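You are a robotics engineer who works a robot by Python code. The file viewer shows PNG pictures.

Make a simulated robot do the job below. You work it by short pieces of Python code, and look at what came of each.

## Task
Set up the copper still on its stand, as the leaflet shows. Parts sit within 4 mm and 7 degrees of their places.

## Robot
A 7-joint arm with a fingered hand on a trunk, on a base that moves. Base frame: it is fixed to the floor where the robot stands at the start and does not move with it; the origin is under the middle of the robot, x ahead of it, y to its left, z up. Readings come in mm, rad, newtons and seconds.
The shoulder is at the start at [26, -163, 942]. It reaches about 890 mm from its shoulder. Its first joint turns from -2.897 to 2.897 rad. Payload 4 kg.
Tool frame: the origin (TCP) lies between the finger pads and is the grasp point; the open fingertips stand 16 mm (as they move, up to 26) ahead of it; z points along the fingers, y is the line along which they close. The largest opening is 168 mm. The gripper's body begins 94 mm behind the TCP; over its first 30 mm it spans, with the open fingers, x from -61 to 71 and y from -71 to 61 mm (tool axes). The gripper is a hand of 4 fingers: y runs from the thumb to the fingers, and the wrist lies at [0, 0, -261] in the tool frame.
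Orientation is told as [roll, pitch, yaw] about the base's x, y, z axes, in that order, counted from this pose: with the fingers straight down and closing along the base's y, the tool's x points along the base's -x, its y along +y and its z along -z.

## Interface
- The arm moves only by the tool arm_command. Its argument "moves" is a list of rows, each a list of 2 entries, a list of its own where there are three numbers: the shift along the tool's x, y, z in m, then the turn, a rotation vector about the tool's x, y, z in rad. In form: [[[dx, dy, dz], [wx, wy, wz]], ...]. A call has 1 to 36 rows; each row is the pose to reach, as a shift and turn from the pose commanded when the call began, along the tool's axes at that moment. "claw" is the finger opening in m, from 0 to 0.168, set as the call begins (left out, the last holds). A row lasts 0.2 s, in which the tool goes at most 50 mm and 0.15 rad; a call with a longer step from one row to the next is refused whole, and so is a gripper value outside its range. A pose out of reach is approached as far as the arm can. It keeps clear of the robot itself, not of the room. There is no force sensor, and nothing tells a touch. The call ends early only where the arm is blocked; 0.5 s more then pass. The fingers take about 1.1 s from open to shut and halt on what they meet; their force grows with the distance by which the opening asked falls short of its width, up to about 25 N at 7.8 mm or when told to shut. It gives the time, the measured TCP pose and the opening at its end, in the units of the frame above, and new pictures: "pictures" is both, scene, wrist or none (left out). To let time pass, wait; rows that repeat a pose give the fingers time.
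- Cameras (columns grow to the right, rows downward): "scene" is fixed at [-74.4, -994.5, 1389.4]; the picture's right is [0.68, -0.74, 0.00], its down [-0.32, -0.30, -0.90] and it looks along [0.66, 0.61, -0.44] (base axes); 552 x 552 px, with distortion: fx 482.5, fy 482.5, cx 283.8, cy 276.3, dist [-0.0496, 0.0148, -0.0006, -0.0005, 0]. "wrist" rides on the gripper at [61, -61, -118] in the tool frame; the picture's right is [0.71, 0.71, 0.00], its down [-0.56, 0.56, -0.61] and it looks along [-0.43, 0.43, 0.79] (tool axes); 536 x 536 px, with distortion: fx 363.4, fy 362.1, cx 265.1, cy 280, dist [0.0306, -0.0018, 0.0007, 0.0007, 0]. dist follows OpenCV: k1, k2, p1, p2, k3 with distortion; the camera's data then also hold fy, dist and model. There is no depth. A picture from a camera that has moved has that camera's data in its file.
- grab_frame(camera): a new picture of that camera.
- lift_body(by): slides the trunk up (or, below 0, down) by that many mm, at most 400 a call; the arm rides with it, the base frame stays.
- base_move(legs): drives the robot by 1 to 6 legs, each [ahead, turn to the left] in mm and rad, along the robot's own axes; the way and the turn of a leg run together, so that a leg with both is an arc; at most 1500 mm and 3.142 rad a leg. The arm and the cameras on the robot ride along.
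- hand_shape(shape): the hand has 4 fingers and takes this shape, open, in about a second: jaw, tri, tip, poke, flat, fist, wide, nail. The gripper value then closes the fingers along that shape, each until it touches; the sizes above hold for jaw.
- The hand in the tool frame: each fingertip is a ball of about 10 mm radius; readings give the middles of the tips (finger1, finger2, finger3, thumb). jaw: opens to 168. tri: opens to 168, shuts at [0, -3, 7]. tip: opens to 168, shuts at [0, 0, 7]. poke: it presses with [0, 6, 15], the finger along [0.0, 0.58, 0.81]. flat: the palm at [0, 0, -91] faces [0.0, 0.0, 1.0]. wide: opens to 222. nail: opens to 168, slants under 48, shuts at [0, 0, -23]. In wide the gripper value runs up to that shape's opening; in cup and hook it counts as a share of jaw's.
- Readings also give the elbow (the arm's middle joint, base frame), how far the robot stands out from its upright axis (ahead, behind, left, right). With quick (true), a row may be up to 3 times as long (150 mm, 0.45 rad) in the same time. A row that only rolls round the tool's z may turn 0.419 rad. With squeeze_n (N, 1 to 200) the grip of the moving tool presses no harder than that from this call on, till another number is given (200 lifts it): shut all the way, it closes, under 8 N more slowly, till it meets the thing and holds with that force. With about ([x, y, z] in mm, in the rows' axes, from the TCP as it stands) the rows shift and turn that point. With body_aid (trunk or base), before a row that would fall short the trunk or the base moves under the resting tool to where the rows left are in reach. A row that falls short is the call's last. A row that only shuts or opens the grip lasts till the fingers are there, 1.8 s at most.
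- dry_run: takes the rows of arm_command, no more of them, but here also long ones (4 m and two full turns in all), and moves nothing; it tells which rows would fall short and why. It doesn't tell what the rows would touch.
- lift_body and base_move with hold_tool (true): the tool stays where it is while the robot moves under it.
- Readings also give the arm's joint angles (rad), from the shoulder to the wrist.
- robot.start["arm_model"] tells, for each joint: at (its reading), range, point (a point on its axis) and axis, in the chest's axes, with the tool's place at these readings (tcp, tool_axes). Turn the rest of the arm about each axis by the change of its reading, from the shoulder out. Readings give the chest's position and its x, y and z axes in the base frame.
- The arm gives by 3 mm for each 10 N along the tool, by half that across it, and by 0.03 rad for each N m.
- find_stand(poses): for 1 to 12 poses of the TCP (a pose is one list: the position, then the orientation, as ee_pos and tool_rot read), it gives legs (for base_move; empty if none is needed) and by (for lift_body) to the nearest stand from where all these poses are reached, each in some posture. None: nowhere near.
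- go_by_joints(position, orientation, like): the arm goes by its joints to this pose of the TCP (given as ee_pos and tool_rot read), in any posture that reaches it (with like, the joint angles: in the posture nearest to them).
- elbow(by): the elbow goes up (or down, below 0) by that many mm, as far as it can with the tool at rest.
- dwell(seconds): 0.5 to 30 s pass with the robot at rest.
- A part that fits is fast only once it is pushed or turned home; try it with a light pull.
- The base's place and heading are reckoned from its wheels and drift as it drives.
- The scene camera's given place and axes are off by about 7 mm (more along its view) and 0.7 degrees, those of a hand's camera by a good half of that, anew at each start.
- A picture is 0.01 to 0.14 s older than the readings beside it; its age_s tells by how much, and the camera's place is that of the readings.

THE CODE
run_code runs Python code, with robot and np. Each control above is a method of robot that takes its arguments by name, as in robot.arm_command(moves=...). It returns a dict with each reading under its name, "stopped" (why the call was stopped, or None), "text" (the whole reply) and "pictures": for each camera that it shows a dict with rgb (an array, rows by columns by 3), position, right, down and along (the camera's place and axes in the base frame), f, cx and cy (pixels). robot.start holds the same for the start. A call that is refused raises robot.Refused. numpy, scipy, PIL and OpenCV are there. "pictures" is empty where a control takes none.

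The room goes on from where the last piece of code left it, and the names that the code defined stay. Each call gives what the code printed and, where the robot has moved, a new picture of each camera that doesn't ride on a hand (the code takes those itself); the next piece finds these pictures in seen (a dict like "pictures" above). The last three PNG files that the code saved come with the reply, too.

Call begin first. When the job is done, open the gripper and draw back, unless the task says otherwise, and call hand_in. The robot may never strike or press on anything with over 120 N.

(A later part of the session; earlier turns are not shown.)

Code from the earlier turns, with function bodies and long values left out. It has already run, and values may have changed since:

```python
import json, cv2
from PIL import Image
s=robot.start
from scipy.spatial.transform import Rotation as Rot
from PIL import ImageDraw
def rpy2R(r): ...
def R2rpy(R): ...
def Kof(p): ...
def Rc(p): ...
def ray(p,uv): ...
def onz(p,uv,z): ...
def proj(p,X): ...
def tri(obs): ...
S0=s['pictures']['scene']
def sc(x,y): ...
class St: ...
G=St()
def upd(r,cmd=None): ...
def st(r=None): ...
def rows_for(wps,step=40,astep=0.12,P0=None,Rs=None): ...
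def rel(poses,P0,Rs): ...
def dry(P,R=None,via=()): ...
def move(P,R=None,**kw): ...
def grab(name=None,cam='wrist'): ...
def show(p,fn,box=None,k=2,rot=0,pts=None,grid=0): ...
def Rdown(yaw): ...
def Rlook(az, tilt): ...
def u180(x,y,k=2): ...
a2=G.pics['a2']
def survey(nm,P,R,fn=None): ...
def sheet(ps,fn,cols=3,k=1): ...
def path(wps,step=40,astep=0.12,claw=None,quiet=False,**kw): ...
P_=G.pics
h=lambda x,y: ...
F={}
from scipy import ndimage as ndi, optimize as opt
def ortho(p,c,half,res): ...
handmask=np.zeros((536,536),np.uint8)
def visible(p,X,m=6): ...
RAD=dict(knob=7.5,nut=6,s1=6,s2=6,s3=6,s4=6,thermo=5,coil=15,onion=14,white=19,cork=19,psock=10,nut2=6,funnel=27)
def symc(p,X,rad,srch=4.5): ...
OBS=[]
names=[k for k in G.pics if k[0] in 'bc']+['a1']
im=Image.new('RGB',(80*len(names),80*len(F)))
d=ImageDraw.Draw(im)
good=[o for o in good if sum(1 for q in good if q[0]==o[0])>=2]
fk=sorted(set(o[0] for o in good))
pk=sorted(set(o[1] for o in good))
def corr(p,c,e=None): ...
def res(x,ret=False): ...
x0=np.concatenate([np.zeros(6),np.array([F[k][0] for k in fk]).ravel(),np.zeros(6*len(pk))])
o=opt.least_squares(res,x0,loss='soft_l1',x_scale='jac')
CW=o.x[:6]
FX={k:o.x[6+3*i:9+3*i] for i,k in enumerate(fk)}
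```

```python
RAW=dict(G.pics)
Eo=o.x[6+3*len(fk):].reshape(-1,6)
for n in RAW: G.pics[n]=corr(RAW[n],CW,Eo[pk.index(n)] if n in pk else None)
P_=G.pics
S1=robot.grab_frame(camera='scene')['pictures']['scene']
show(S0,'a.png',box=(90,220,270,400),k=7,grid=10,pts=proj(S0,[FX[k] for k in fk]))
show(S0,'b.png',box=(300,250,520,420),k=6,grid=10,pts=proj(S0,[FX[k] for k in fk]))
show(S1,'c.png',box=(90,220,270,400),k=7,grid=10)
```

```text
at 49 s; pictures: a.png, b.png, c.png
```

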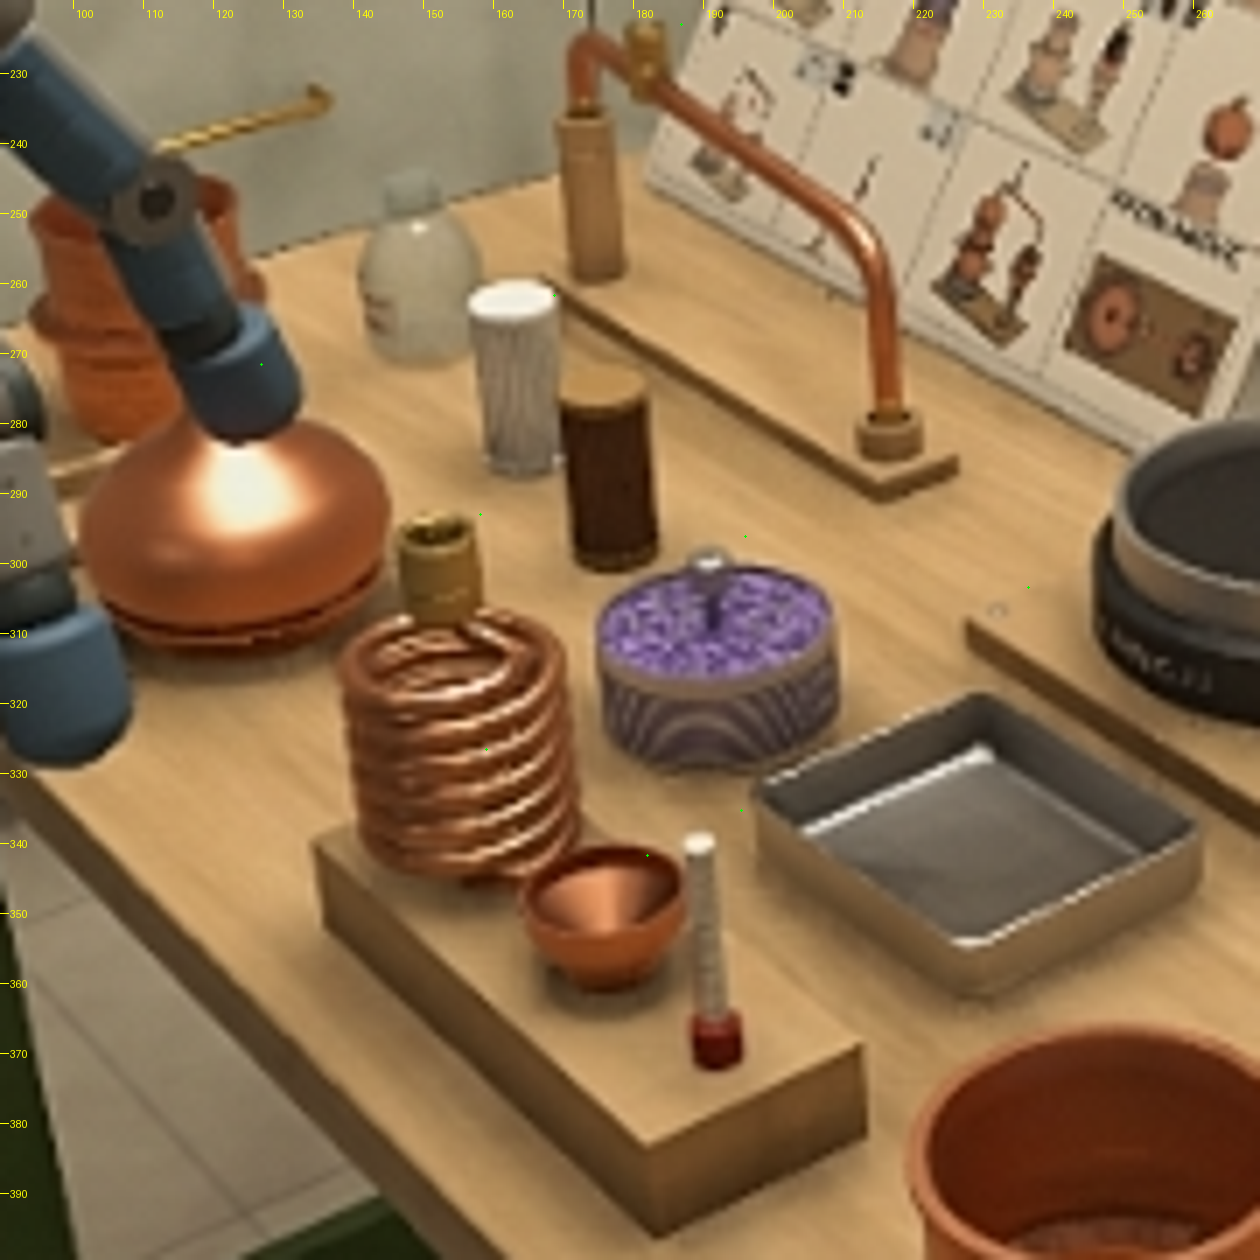

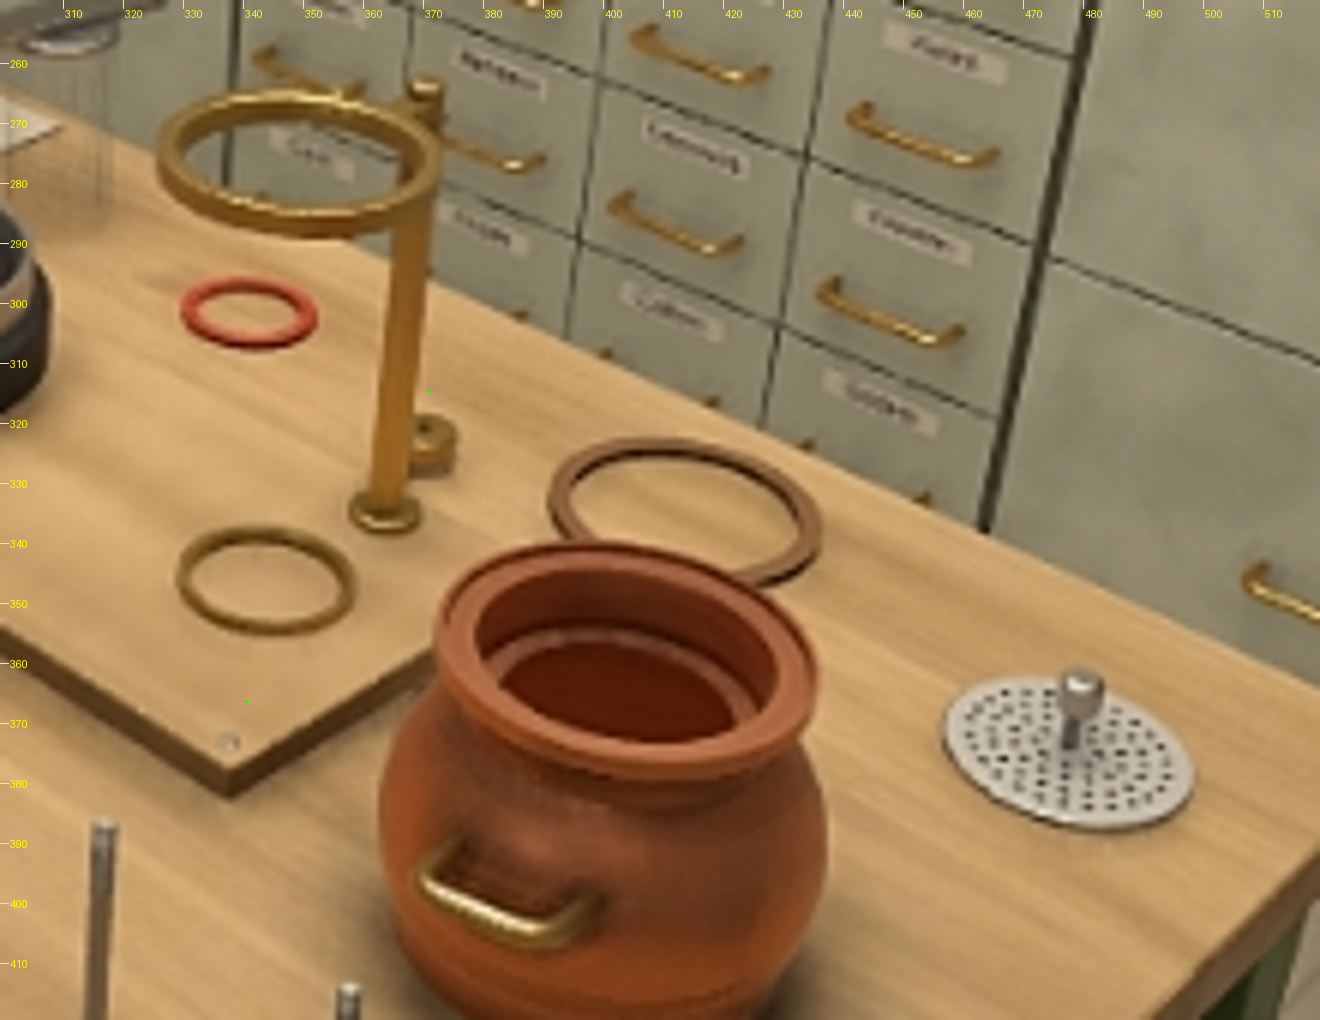

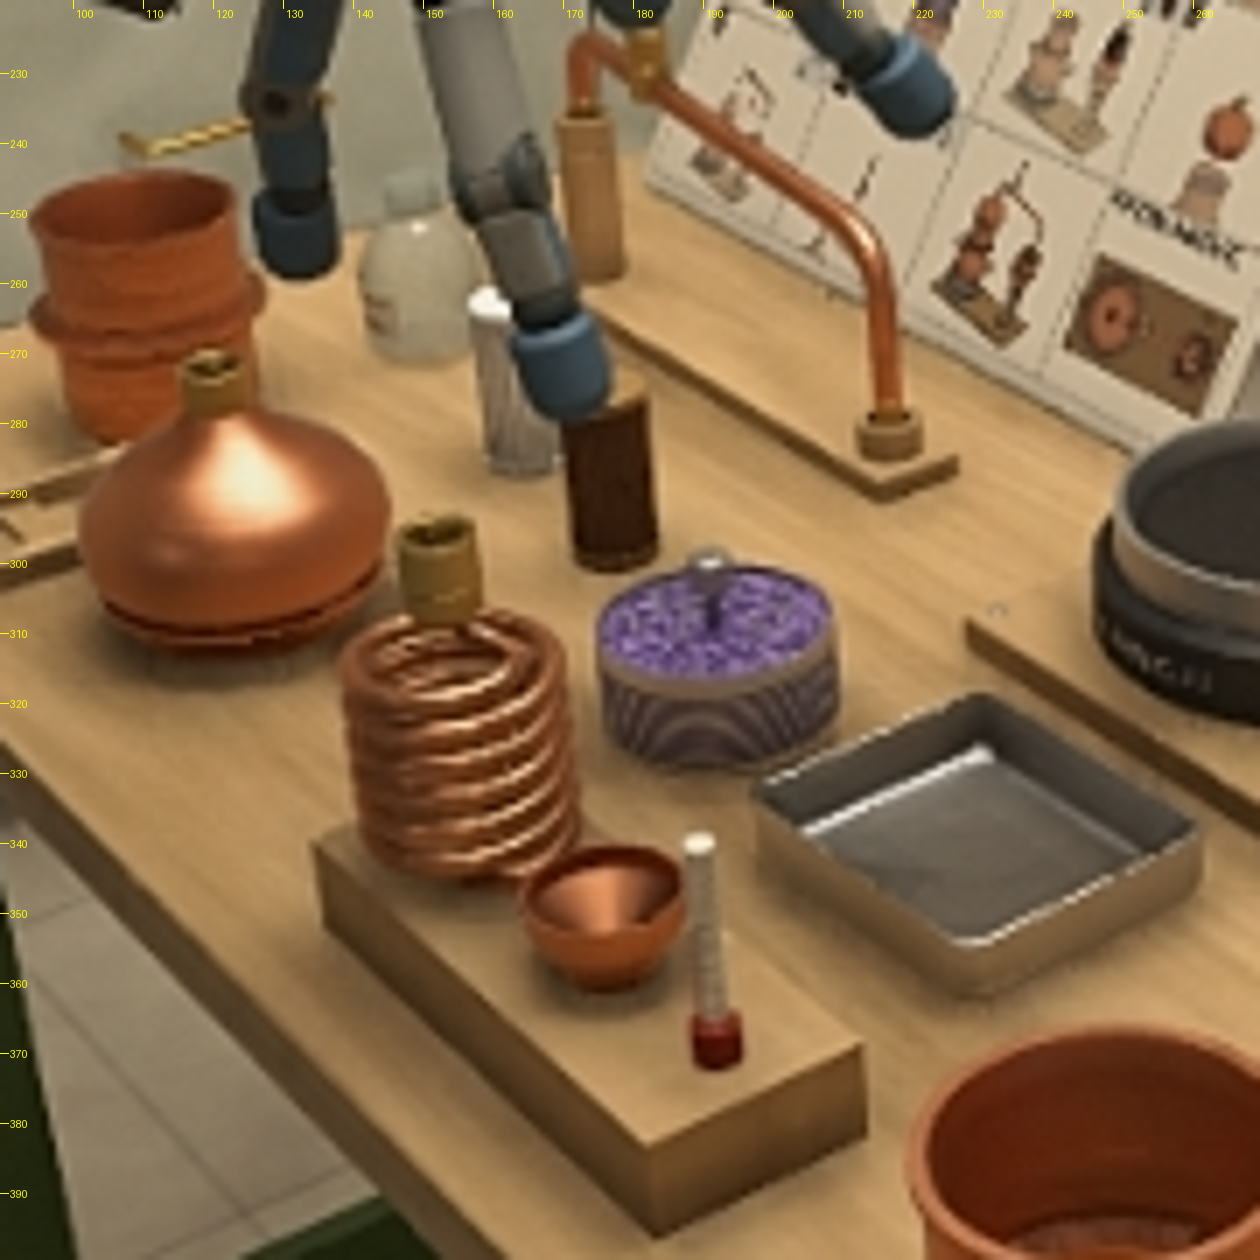

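```python
def zp(box,k): return lambda x,y:np.array((box[0]+(x+.5)/k-.5,box[1]+(y+.5)/k-.5))
z1=zp((90,220),7);z2=zp((300,250),6)
SO=dict(coil=z1(437,528),knob=z1(708,562),thermo=z1(699,843),white=z1(513,299),psock=z1(645,30),s1=z1(997,610),funnel=z1(605,889),onion=z1(214,363),s3=z2(229,742),nut2=z2(427,429))
extra=[(z2(105,824),[('b9',h(370,362))]),(z2(349,989),[('b9',h(179,390))]),(z2(1082,682),[('b9',h(459,760))]),(z2(249,313),[('b5',h(413,686)),('b6',h(422,527))]),(z2(267,579),[('b9',h(734,591)),('c1',(759-536,363))])]
def rs(c):
    q=corr(S0,c); r=[(proj(q,FX[k])[0]-uv)/0.4 for k,uv in SO.items()]
    for uv,ob in extra:
        X,_=tri([(q,uv)]+[(P_[n],u) for n,u in ob]); r.append((proj(q,X)[0]-uv)/0.4)
    return np.concatenate(r+[c/np.array([.012]*3+[7,7,10])])
o2=opt.least_squares(rs,np.zeros(6),x_scale='jac',diff_step=None); CS=o2.x; print(CS[:3]*1000,CS[3:]); print(o2.fun[:-6].reshape(-1,2)*.4)
SC0=corr(S0,CS); SC1=corr(S1,CS)
for uv,ob in extra: print(tri([(SC0,uv)]+[(P_[n],u) for n,u in ob]))
def grab(name=None,cam='wrist'):
    p=robot.grab_frame(camera=cam)['pictures'][cam]
    p=corr(p,CW if cam=='wrist' else CS)
    if cam=='wrist': p['tcp']=G.mP.copy(); p['R']=G.mR.copy(); p['tips']=G.r['fingertips']
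    if name: G.pics[name]=p
    return p
print('table corner L',tri([(SC0,sc(20,422)),(P_['b2'],h(934,88))]))
print('table corner R',tri([(SC0,sc(1492,702)),(P_['b9'],h(406,807))]))
print('block top corner',tri([(SC0,z1(649,1147)),(P_['b4'],h(265,95))]),'bottom',tri([(SC0,z1(659,1238)),(P_['b4'],h(283,88))]))
print('board corner',tri([(SC0,z2(229,775)),(P_['b9'],h(639,502))]),tri([(SC0,z2(229,799)),(P_['b9'],h(639,495))]))
```

```text
[  2.115   9.124 -14.609] [-4.119 -5.627 28.61 ]
[[-0.444  0.398]
 [ 0.062 -1.044]
 [ 0.055 -0.033]
 [ 0.457  0.545]
 [ 0.834 -0.488]
 [ 0.085 -0.056]
 [-0.469 -0.434]
 [-0.116  0.938]
 [ 0.76   0.477]
 [-1.031 -0.788]
 [ 0.265 -0.149]
 [ 0.21  -0.145]
 [-0.172  0.278]
 [-0.19   0.105]
 [-0.249  0.61 ]]
(array([ 402.399, -629.271,  921.738]), array([0.451, 0.451]))
(array([ 394.657, -707.676,  922.08 ]), array([0.352, 0.352]))
(array([ 809.015, -734.451,  800.566]), array([0.667, 0.667]))
(array([ 870.32 , -339.453,  767.251]), array([0.57 , 0.582, 0.752]))
(array([ 688.375, -480.923,  782.162]), array([1.441, 1.084, 0.554]))
table corner L (array([394.645, 367.754, 751.407]), array([3.288, 3.288]))
table corner R (array([ 908.563, -825.675,  767.663]), array([0.711, 0.711]))
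block top corner (array([ 356.815, -344.024,  795.876]), array([0.647, 0.647])) bottom (array([ 357.083, -344.602,  764.754]), array([0.352, 0.352]))
board corner (array([ 592.192, -536.869,  779.305]), array([0.156, 0.156])) (array([ 594.763, -535.889,  767.222]), array([0.075, 0.075]))
at 49 s; pictures: none, as the robot has not moved
```

```python
def circ(c,r,n=72,Rm=None):
    t=np.linspace(0,2*np.pi,n,endpoint=False); X=np.stack([r*np.cos(t),r*np.sin(t),0*t],1)
    if Rm is not None: X=X@Rm.T
    return X+np.array(c,float)
def fitpts(obs,c0,r0,fixz=None,fixr=None):
    # obs: list of (pic,[uv,...]) on one horizontal circle
    def f(x):
        z=x[2] if fixz is None else fixz; r=x[3] if fixr is None else fixr; out=[]
        for p,uvs in obs:
            C=proj(p,circ((x[0],x[1],z),r,720))
            for uv in uvs:
                i=np.argmin(((C-uv)**2).sum(1)); t=C[(i+1)%720]-C[i-1]; t/=np.linalg.norm(t); d=np.array(uv)-C[i]; out.append(d[0]*t[1]-d[1]*t[0])
        return np.array(out+[1e-3*(x[2]-c0[2]),1e-3*(x[3]-r0)])
    o=opt.least_squares(f,list(c0)+[r0],loss='soft_l1',f_scale=.5,diff_step=1e-4); return o.x,np.std(o.fun)
def fitc(pics,c0,r0,mode='edge',w=(3,2,1.5),fixz=False,fixr=False,arcs=None,sig=0.7,verbose=True):
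    # mode: edge (any), ridge (bright line), dark (dark line), out+ (brighter outside), out- (darker outside)
    x=np.array(list(c0)+[r0],float); N=90
    ims=[cv2.GaussianBlur(p['rgb'].astype(np.float32),(0,0),sig) for p in pics]
    for W in w:
        data=[]
        for j,(p,im) in enumerate(zip(pics,ims)):
            X=circ(x[:3],x[3],N); C=proj(p,X); T=np.roll(C,-1,0)-np.roll(C,1,0); Nn=np.stack([T[:,1],-T[:,0]],1); Nn/=np.linalg.norm(Nn,axis=1)[:,None]
            Nn*=np.sign(((C-C.mean(0))*Nn).sum(1))[:,None]
            ts=np.arange(-W-.5,W+.51,.25); S=(C[:,None]+ts[None,:,None]*Nn[:,None]).astype(np.float32)
            V=np.stack([ndi.map_coordinates(im[...,k],[S[...,1],S[...,0]],order=3,mode='nearest',prefilter=False) for k in range(3)],-1)
            D=np.gradient(V,axis=1)
            sc_={'edge':np.linalg.norm(D,axis=2),'ridge':V.sum(2),'dark':-V.sum(2),'out+':D.sum(2),'out-':-D.sum(2)}[mode]
            ii=sc_.argmax(1); ok=(ii>0)&(ii<len(ts)-1)&np.array([visible(p,Y,3) for Y in X])
            if arcs and arcs[j] is not None:
                a=np.arange(N)*360/N; ok&=((a-arcs[j][0])%360)<=((arcs[j][1]-arcs[j][0])%360)
            data.append((p,ok,C+ts[ii][:,None]*Nn,Nn))
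        xo=x.copy()
        def f(y):
            X=circ(y[:3],y[3],N)
            return np.concatenate([((proj(p,X)-E)*Nn).sum(1)[ok] for p,ok,E,Nn in data]+[[(y[2]-c0[2])*(100 if fixz else .01),(y[3]-r0)*(100 if fixr else .01)]])
        o=opt.least_squares(f,x,loss='cauchy',f_scale=.4); x=o.x
    if verbose: print('circle',x,'n',[int(d[1].sum()) for d in data],'mad',np.median(abs(o.fun)).round(2))
    return x
def overlay(items,fn,size=400,cols=4,mar=1.5):
    # items: (pic,[(x,y,z,r),...])
    im=Image.new('RGB',(size*min(cols,len(items)),size*((len(items)+cols-1)//cols)))
    for i,(p,cs) in enumerate(items):
        pts=np.concatenate([proj(p,circ(c[:3],c[3],48)) for c in cs]); m=(pts.max(0)+pts.min(0))/2; hw=int(max((pts.max(0)-pts.min(0)).max()/2*mar,12))
        b=(int(m[0])-hw,int(m[1])-hw,int(m[0])+hw,int(m[1])+hw)
        im.paste(show(p,'/tmp/t.jpg',box=b,k=size/(2*hw),pts=pts,grid=20),(size*(i%cols),size*(i//cols)))
    im.save(fn)
C={}
X,e=tri([(P_['b6'],h(552,312)),(P_['b4'],h(489,708)),(P_['b5'],h(514,574))]);print(X,e)
ps=[P_[n] for n in ('b4','b5','b6','c1','c8')]
C['hot']=fitc(ps,X,68,'ridge',w=(6,4,2,2))
X,e=tri([(SC0,z2(298,156)),(P_['b9'],h(800,790))]);print(X,e)
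X2,e=tri([(SC0,z2(626,655)),(P_['b9'],h(470,654))]);print('pot',X2,e)
X3,e=tri([(SC0,sc(625,735)),(P_['b9'],h(714,192))]);print('col',X3,e)
X4,e=tri([(P_['b1'],h(645,178)),(P_['b2'],h(615,472)),(SC1,z1(133,207))]);print('bucket',X4,e)
X5,e=tri([(P_['b1'],h(560,443)),(P_['b2'],h(552,629)),(P_['b3'],h(850,636)),(SC1,z1(411,176))]);print('flask',X5,e)
X6,e=tri([(SC0,z2(684,513)),(P_['b9'],h(659,733))]);print('gasket',X6,e)
overlay([(p,[C['hot']]) for p in ps[:3]]+[(SC0,[C['hot']]),(SC0,[list(X)+[50]]),(SC0,[list(X2)+[58]]),(SC0,[list(X3)+[50]]),(P_['b9'],[list(X3)+[50]]),(P_['b1'],[list(X4)+[45]]),(P_['b1'],[list(X5)+[13]]),(SC0,[list(X6)+[55]]),(P_['b9'],[list(X6)+[55]])],'a.png')
```

```text
[ 700.3   -257.836  833.877] [0.75  0.547 0.456]
circle [ 710.617 -258.255  832.009   68.078] n [67, 90, 90, 58, 56] mad 0.24
[ 680.676 -483.644  958.17 ] [1.054 1.054]
pot [ 614.731 -658.36   875.114] [1.33 1.33]
col [ 396.375 -481.836  846.906] [2.17 2.17]
bucket [532.29  230.336 848.29 ] [2.225 0.714 2.907]
flask [646.43  204.844 835.5  ] [0.812 0.442 0.624 1.755]
gasket [ 857.194 -560.384  768.303] [0.689 0.689]
at 49 s; pictures: a.png
```

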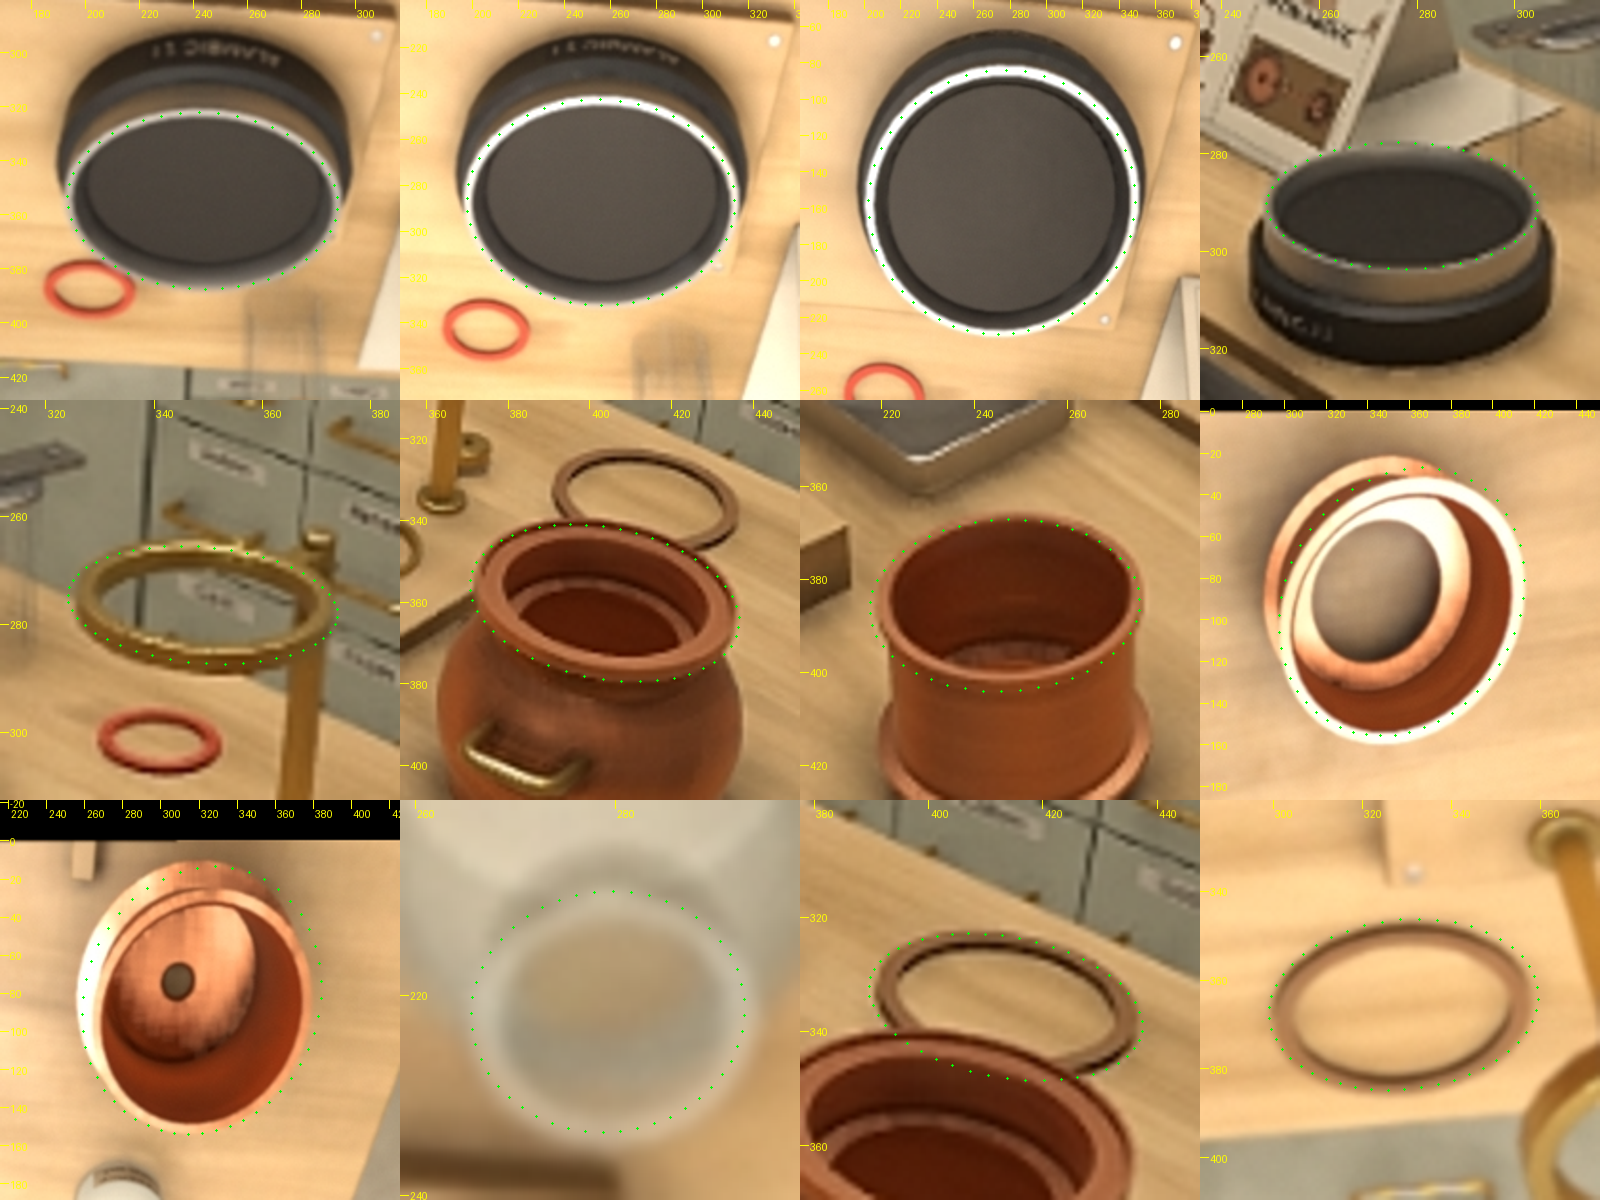

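```python
AM=s['arm_model']; QA=np.array(AM['at']); QP=np.array(AM['point']); QX=np.array(AM['axis']); QX/=np.linalg.norm(QX,axis=1)[:,None]; QR=np.array(AM['range'])
T0=np.eye(4);T0[:3,:3]=np.array(AM['tool_axes']).T;T0[:3,3]=AM['tcp']
def fk_(q,allp=False):
    T=np.eye(4);pts=[];ax=[]
    for i in range(7):
        pts.append(T[:3,:3]@QP[i]+T[:3,3]); ax.append(T[:3,:3]@QX[i])
        M=np.eye(4);M[:3,:3]=cv2.Rodrigues(QX[i]*(q[i]-QA[i]))[0];M[:3,3]=QP[i]-M[:3,:3]@QP[i];T=T@M
    T=T@T0
    return (T,np.array(pts),np.array(ax)) if allp else T
r=G.r; T=fk_(r['joint angles']); print(np.array(r['chest axes']).T@T[:3,3]+r['chest position'],r['ee_pos'],r['chest position'],r['stands out'])
print(fk_(np.zeros(7),True))
move((520,-150,1050),Rdown(-135))
survey('d0',(500,-200,1080),Rlook(160,10),'a.png')
survey('d1',(420,-330,1080),Rlook(140,15),'b.png')
print(G.r['chest position'],G.r['stands out'])
```

```text
[ 468.535 -198.577 1009.128] [468.7, -198.3, 1008.7] [-0.5, -0.7, 1109.1] [550.0, 255.0, 267.0, 279.0]
(array([[ -0.   ,  -1.   ,   0.   , 226.092],
       [  1.   ,  -0.   ,   0.   ,   0.055],
       [ -0.   ,   0.   ,   1.   , 809.492],
       [  0.   ,   0.   ,   0.   ,   1.   ]]), array([[  60.   ,    0.   , -159.7  ],
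       [ 225.975,    0.099,  -79.736],
       [ 225.985,    0.096,    0.064],
       [ 261.898,    0.05 ,  262.37 ],
       [ 226.006,    0.138,  473.9  ],
       [ 226.075,    0.144,  548.792],
       [ 226.091,    0.064,  618.792]]), array([[-0., -0., -1.],
       [-0., -0., -1.],
       [-0.,  1., -0.],
       [-0.,  1., -0.],
       [ 1.,  0., -0.],
       [-0.,  1., -0.],
       [ 0.,  0.,  1.]]))
t 52.5 pos [518.7, -149.8, 1050.0] rot [0.003, -0.002, -2.358] gap 167.8 stop None q [-0.805, 1.302, 0.693, 0.876, 1.246, 1.566, -0.958] base [0.8, 1.2, 0.0] trunk [-590.0, 0.0]
t 56.6 pos [500.9, -202.8, 1079.6] rot [0.123, -0.126, 2.001] gap 167.8 stop None q [0.449, -0.206, 0.253, 1.477, 0.937, 1.597, 1.52] base [0.8, 1.2, 0.0] trunk [-580.0, 10.0]
t 57.9 pos [420.1, -328.9, 1079.9] rot [0.188, -0.185, 1.643] gap 167.8 stop None q [1.014, -0.443, 0.298, 1.412, 0.271, 1.693, 2.204] base [0.8, 1.2, 0.0] trunk [-580.0, 10.0]
[1.2, 0.5, 1096.0] [536.0, 255.0, 267.0, 431.0]
at 58 s; pictures: scene, a.png, b.png
```

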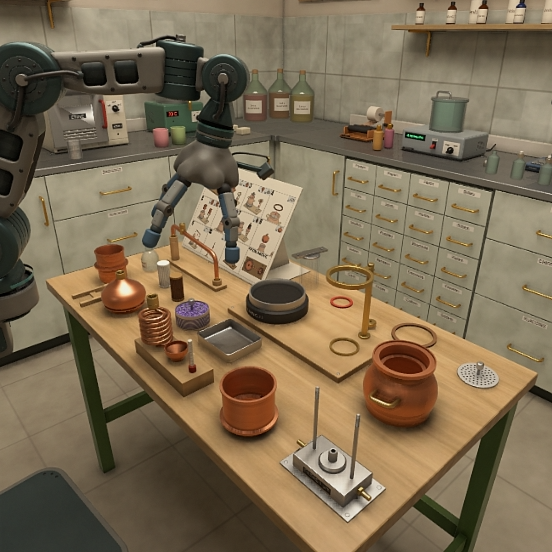

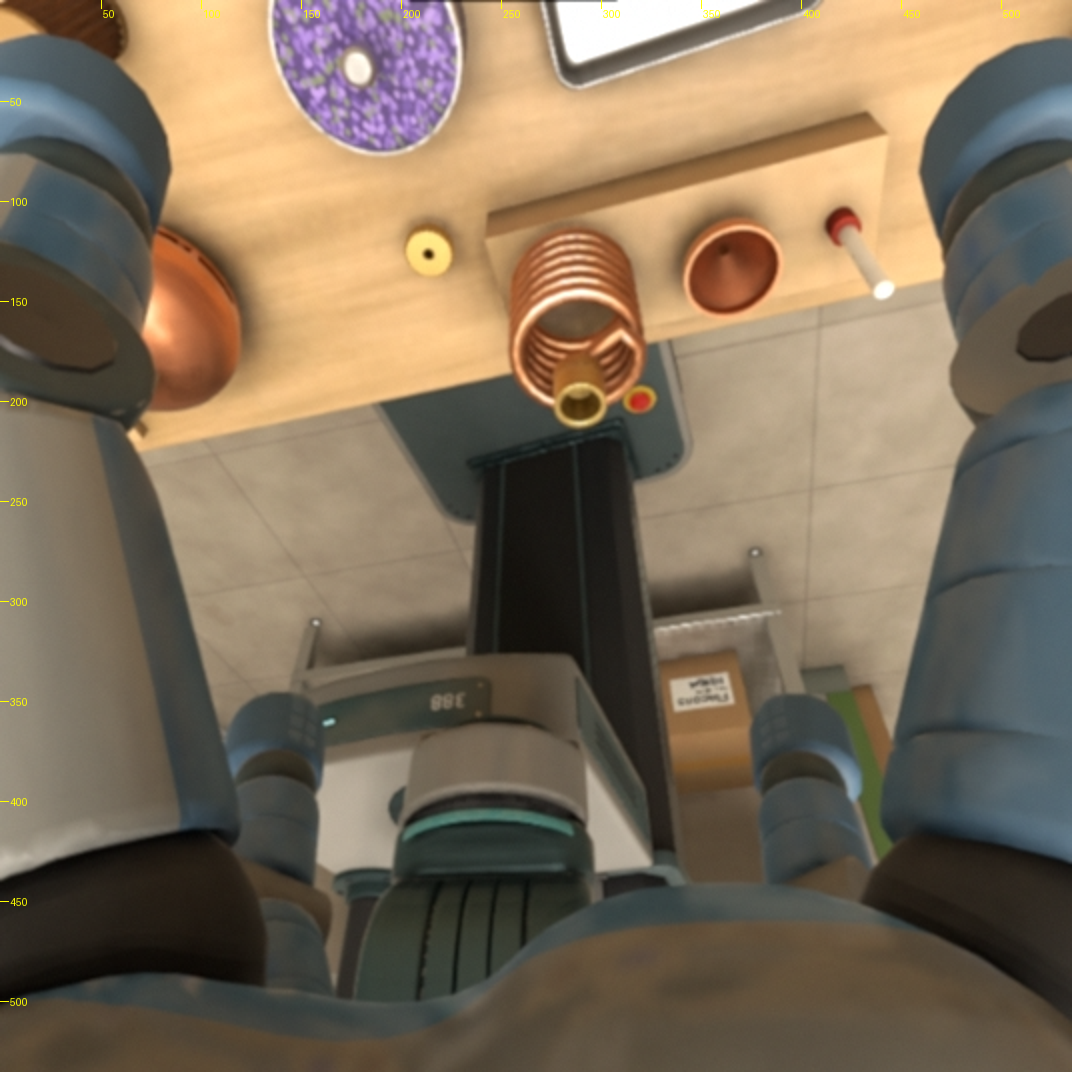

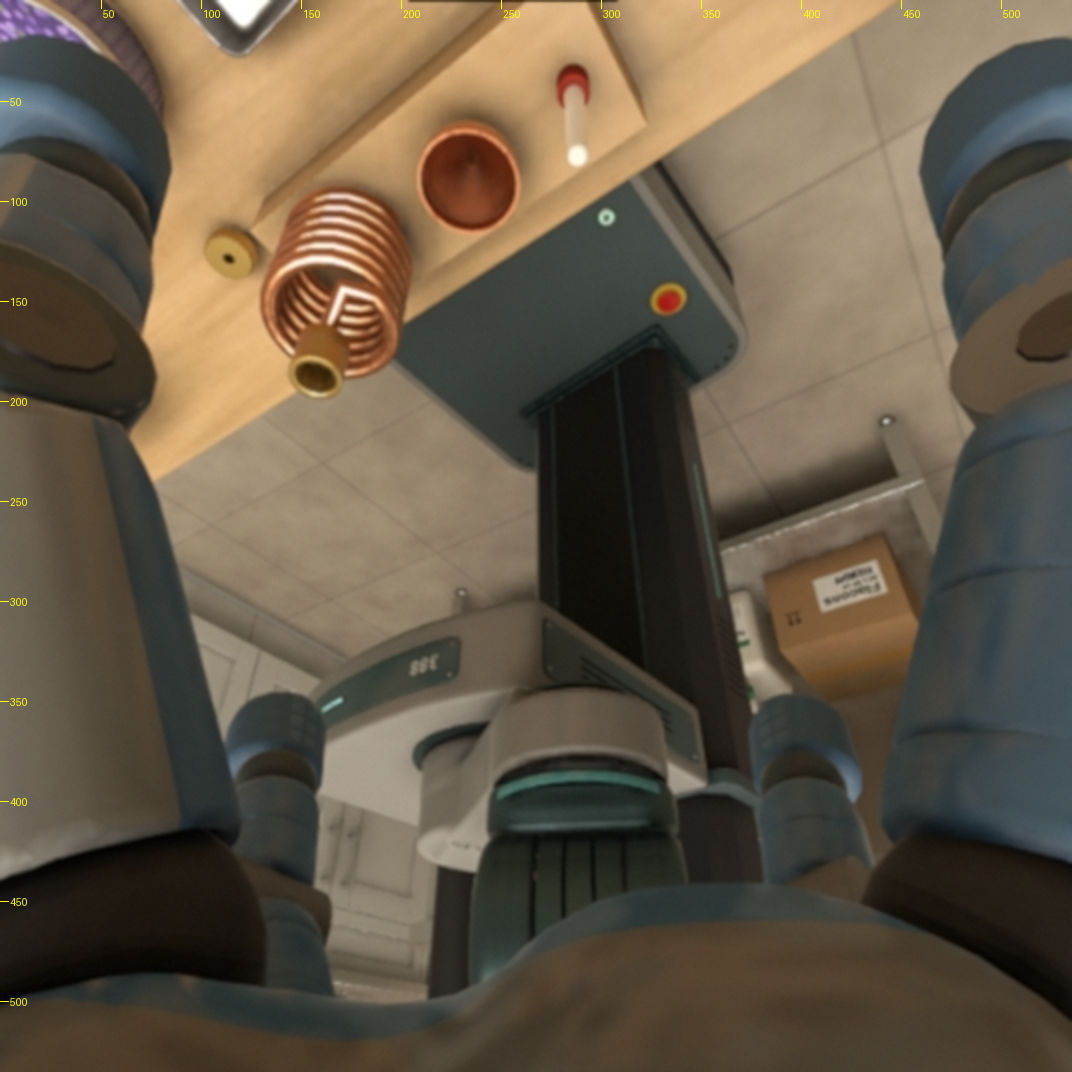

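```python
d0,d1=P_['d0'],P_['d1']
for n,a,b in [('bottom corner',(573,655),(541,600)),('388',(448,700),(423,665)),('rear top',(650,862),(705,783)),('mast foot',(622,425),(660,332)),('estop',(640,400),(668,299)),('led',(329,721),(332,705)),('shelf foot',(755,552),(886,421)),('shelf foot2',(316,622),(461,593))]:
    print(n,tri([(d0,h(*a)),(d1,h(*b))]))
print(onz(d1,h(470,688),900),onz(d1,h(590,688),930))
for p,uvs in ((d0,[(140,452),(940,282)]),(d1,[(156,482),(900,2)]),(P_['b2'],[(260,2),(930,85)]),(P_['b9'],[(120,54),(350,2)])):
    print([onz(p,h(*u),765) for u in uvs])
print(onz(SC0,(75,320),500),onz(SC0,(105,470),0),onz(SC0,(470,545),300))
```

```text
bottom corner (array([ 135.676, -103.908,  852.024]), array([1.49, 1.49]))
388 (array([173.913, -16.474, 896.774]), array([0.758, 0.758]))
rear top (array([-106.213, -103.178,  930.575]), array([0.667, 0.667]))
mast foot (array([-119.854, -128.301,  250.751]), array([1.076, 1.076]))
estop (array([ -76.89 , -166.812,  257.014]), array([0.033, 0.033]))
led (array([188.543,  74.086, 906.884]), array([2.223, 2.223]))
shelf foot (array([-771.777, -305.468,   12.465]), array([1.189, 1.189]))
shelf foot2 (array([-661.594,  819.634,   20.702]), array([2.378, 2.378]))
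[125.573 -21.522 900.   ] [ 112.704 -130.665  930.   ]
[array([370.723, 152.245, 765.   ]), array([ 318.031, -389.912,  765.   ])]
[array([364.728, 112.571, 765.   ]), array([ 311.204, -455.384,  765.   ])]
[array([363.551,  80.949, 765.   ]), array([389.152, 360.559, 765.   ])]
[array([ 284.82 , -737.443,  765.   ]), array([ 293.075, -622.786,  765.   ])]
[515.813 522.206 500.   ] [429.68  311.181   0.   ] [ 809.974 -816.105  300.   ]
at 58 s; pictures: none, as the robot has not moved
```

```python
# hand straight down, tool y along the scene camera's right
Rv=Rdown(np.degrees(np.arctan2(-0.7352,0.6778))-90)
print(Rv)
move((300,-580,1120),Rv)
def grip(w,n=3,**kw):
    r=robot.arm_command(moves=[[[0,0,0],[0,0,0]]]*n,claw=w/1000,**kw); upd(r); return r
HS=[]
for sh,w in (('jaw',168),('jaw',50),('jaw',0),('tip',48),('tri',48),('nail',20)):
    if G.r['shape']!=sh: upd(robot.hand_shape(shape=sh))
    r=grip(w,6); p=grab(cam='scene'); HS.append((sh,w,p,G.mP.copy(),G.mR.copy(),r['fingertips'],grab())); print(sh,w,r['finger_gap'],r['fingertips'])
def planeview(p,P,R,ax=1,res=0.6):
    a=np.arange(-150,150,res); b=np.arange(-220,40,res)
    pts=P+a[None,:,None]*R[:,ax]+b[:,None,None]*R[:,2]
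    uv=proj(p,pts.reshape(-1,3)).reshape(len(b),len(a),2).astype(np.float32)
    im=Image.fromarray(cv2.remap(p['rgb'],uv[...,0],uv[...,1],cv2.INTER_CUBIC)); d=ImageDraw.Draw(im)
    for x in range(-140,141,20):
        for z in range(-200,21,20):
            u,v=(x+150)/res,(z+220)/res; d.ellipse((u-1,v-1,u+1,v+1),fill=(255,0,0) if x==0 or z%100==0 else (0,255,0))
    return im
ims=[planeview(x[2],x[3],x[4]) for x in HS]
im=Image.new('RGB',(1500,868))
for i,q in enumerate(ims): im.paste(q,(500*(i%3),434*(i//3)))
im.save('a.png'); sheet([x[6] for x in HS],'b.png',k=.8)
```

```text
[[ 0.735  0.678  0.   ]
 [ 0.678 -0.735  0.   ]
 [ 0.     0.    -1.   ]]
t 62.2 pos [299.6, -577.9, 1120.0] rot [0.002, 0.004, -2.398] gap 167.8 stop None q [1.272, -0.129, 0.661, 0.681, 0.019, 1.799, -0.333] base [0.8, 1.2, 0.0] trunk [-580.0, 10.0]
jaw 168 167.8 [[93.1, 0.6, 6.6], [-0.1, 92.9, 7.4], [-93.5, 0.5, 7.5], [-0.6, -93.2, 7.2]]
jaw 50 48.7 [[33.7, 0.4, 7.0], [-0.4, 34.0, 7.1], [-34.4, -0.5, 7.7], [0.6, -33.8, 6.6]]
jaw 0 0.0 [[9.8, -0.1, 9.5], [0.5, 8.6, 7.2], [-9.7, -0.1, 7.7], [-0.3, -7.8, 7.3]]
tip 48 46.3 [[123.9, -0.8, -13.2], [0.3, 32.5, 7.2], [-123.7, -0.5, -12.7], [-0.5, -33.2, 6.8]]
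tri 48 47.7 [[32.3, -0.7, 7.0], [0.5, 33.0, 7.2], [-33.1, 0.1, 7.3], [-0.3, -33.6, 7.6]]
nail 20 20.2 [[124.1, -0.2, -12.9], [-0.1, 19.3, -22.3], [-124.1, -0.1, -12.8], [0.0, -20.1, -22.5]]
at 82 s; pictures: scene, a.png, b.png
```

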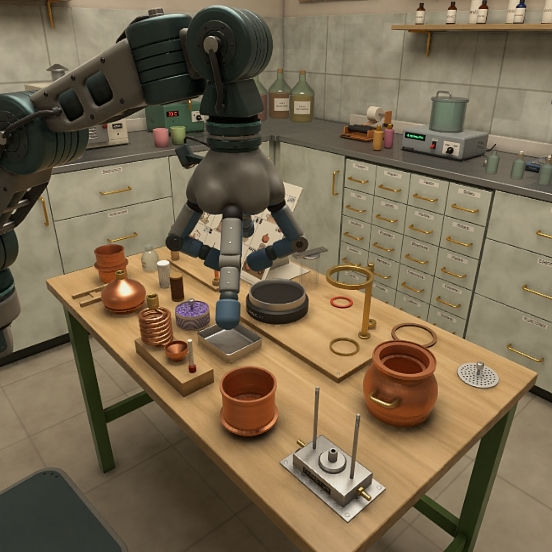

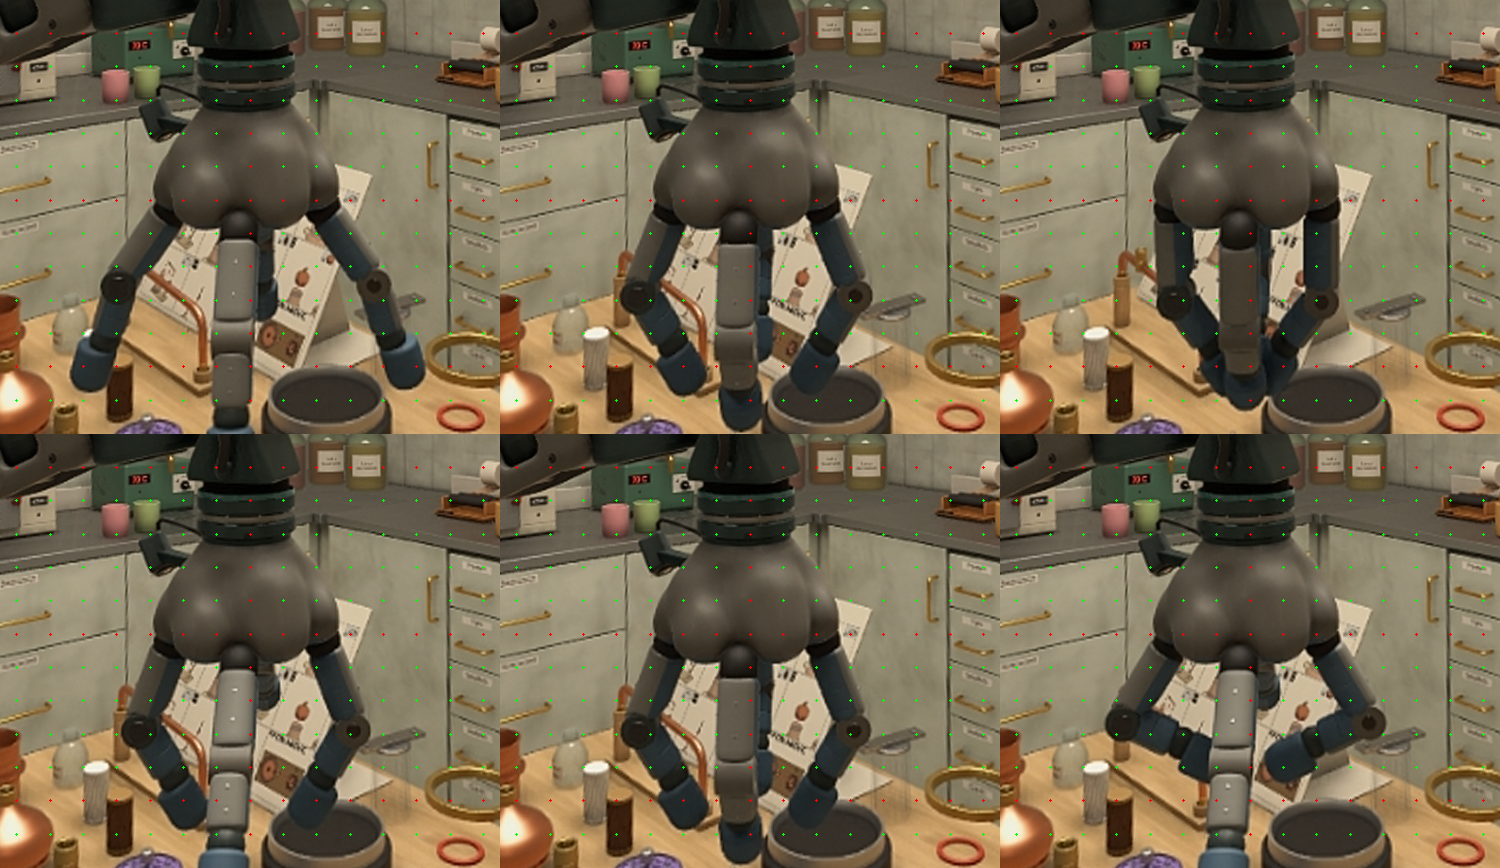

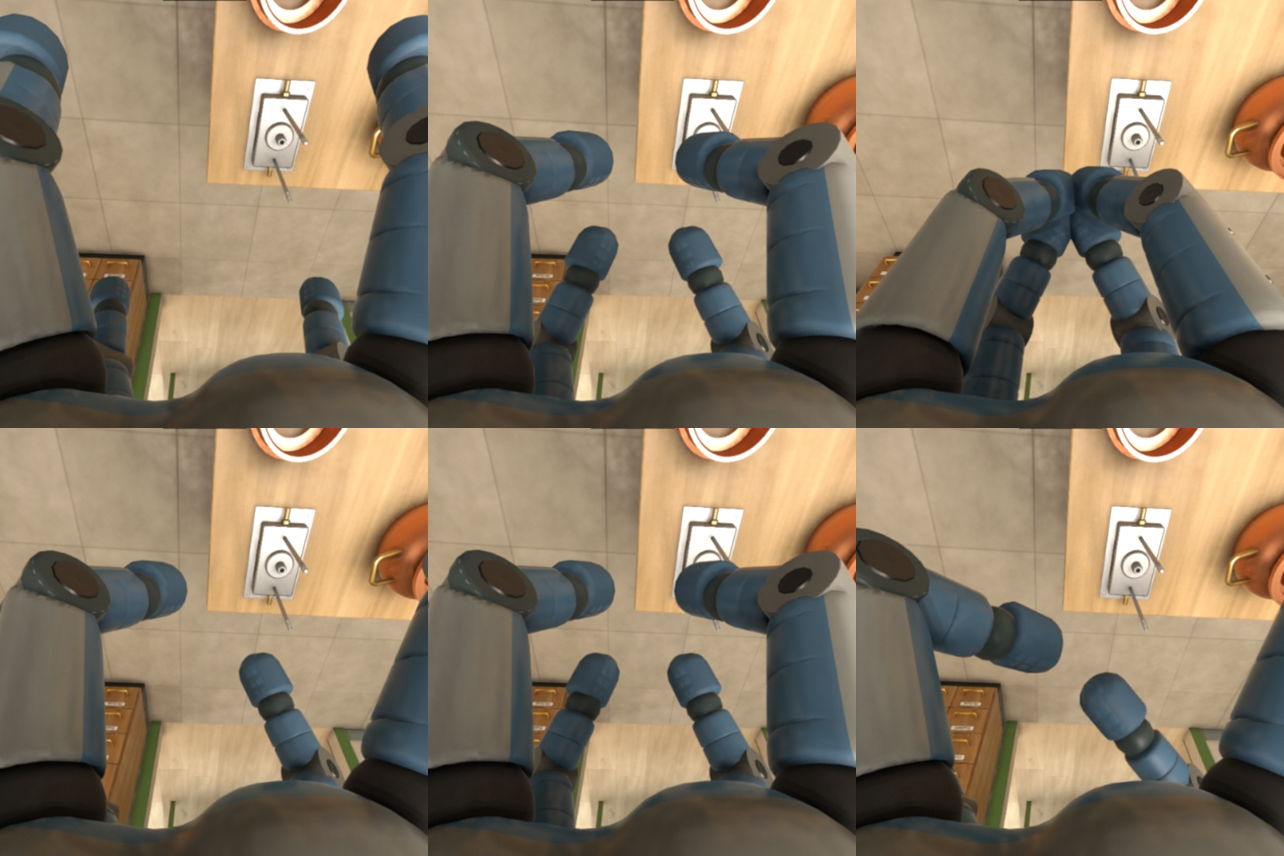

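```python
upd(robot.hand_shape(shape='jaw')); grip(168)
move((430,-250,1130),Rdown(-70))
r=upd(robot.lift_body(by=G.r['trunk travel left (down, up)'][1])); st(); print(r['stands out'])
r=upd(robot.base_move(legs=[[0,-np.pi/2],[272,0],[0,np.radians(84.6)],[70,0]])); st(); print(r['stands out'])
p=grab('e0'); show(p,'a.png',pts=proj(p,[FX[k] for k in fk]),grid=50)
```

```text
t 86.4 pos [427.7, -250.1, 1130.6] rot [-0.001, -0.003, -1.22] gap 167.8 stop None q [1.333, -0.979, 0.094, 1.468, -0.445, 1.58, -0.258] base [0.8, 1.2, 0.0] trunk [-580.0, 10.0]
t 87.3 pos [429.8, -250.6, 1140.7] rot [-0.003, -0.003, -1.22] gap 167.8 stop None q [1.344, -1.004, 0.098, 1.463, -0.4, 1.583, -0.293] base [0.8, 1.2, 0.0] trunk [-590.0, 0.0]
[530.0, 255.0, 267.0, 352.0]
t 97.4 pos [498.7, -532.9, 1140.1] rot [-0.004, -0.003, -1.263] gap 167.8 stop None q [1.342, -1.002, 0.098, 1.463, -0.4, 1.581, -0.293] base [81.2, -266.4, -0.048] trunk [-589.0, 1.0]
[531.0, 257.0, 267.0, 352.0]
at 97 s; pictures: scene, a.png
```

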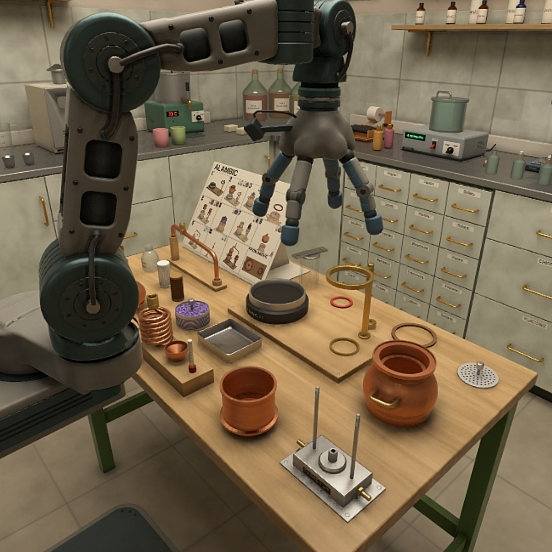

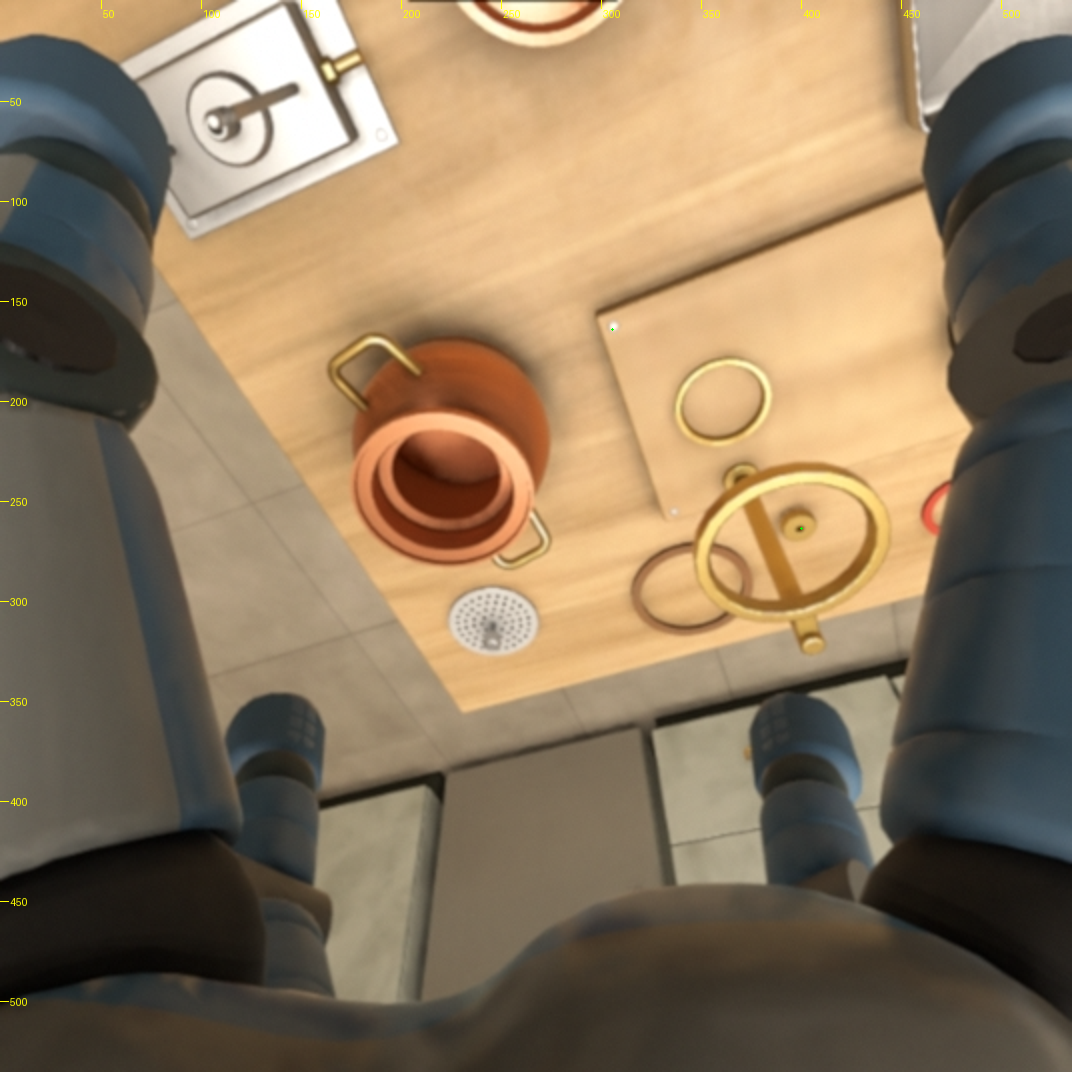

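```python
r=upd(robot.base_move(legs=[[0,-0.045],[70,0]])); st(); print(r['chest position'],r['stopped'])
def survey(nm,P,R,fn=None):
    r=move(P,R)
    if r['bad']: raise RuntimeError('short')
    p=grab(nm)
    if fn: show(p,fn,k=2,rot=0,grid=50,pts=proj(p,[FX[k] for k in fk]))
    return p
survey('f0',(650,-500,1060),Rdown(-45),'a.png')
survey('f1',(660,-640,1030),Rdown(-60),'b.png')
survey('f2',(740,-600,1020),Rdown(-45),'c.png');
```

```text
t 99.2 pos [553.8, -558.7, 1140.0] rot [-0.002, -0.003, -1.308] gap 167.8 stop None q [1.342, -1.002, 0.098, 1.463, -0.4, 1.583, -0.293] base [151.4, -270.1, -0.092] trunk [-589.0, 1.0]
[149.4, -271.2, 1105.0] None
t 100.6 pos [650.8, -502.0, 1062.0] rot [-0.004, 0.003, -0.785] gap 167.8 stop None q [1.585, -1.445, 0.677, 0.895, -0.695, 1.576, -0.321] base [151.2, -270.1, -0.092] trunk [-589.0, 1.0]
t 101.9 pos [659.5, -637.5, 1028.3] rot [0.005, -0.003, -1.045] gap 167.8 stop None q [1.518, -1.114, 0.843, 0.726, -0.627, 1.566, -0.393] base [151.2, -270.1, -0.092] trunk [-589.0, 1.0]
t 103.1 pos [740.5, -599.4, 1020.7] rot [0.002, 0.0, -0.788] gap 167.8 stop None q [1.114, -0.78, 0.874, 0.696, -0.581, 1.569, -0.625] base [151.1, -270.0, -0.092] trunk [-589.0, 1.0]
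at 103 s; pictures: scene, a.png, b.png, c.png
```

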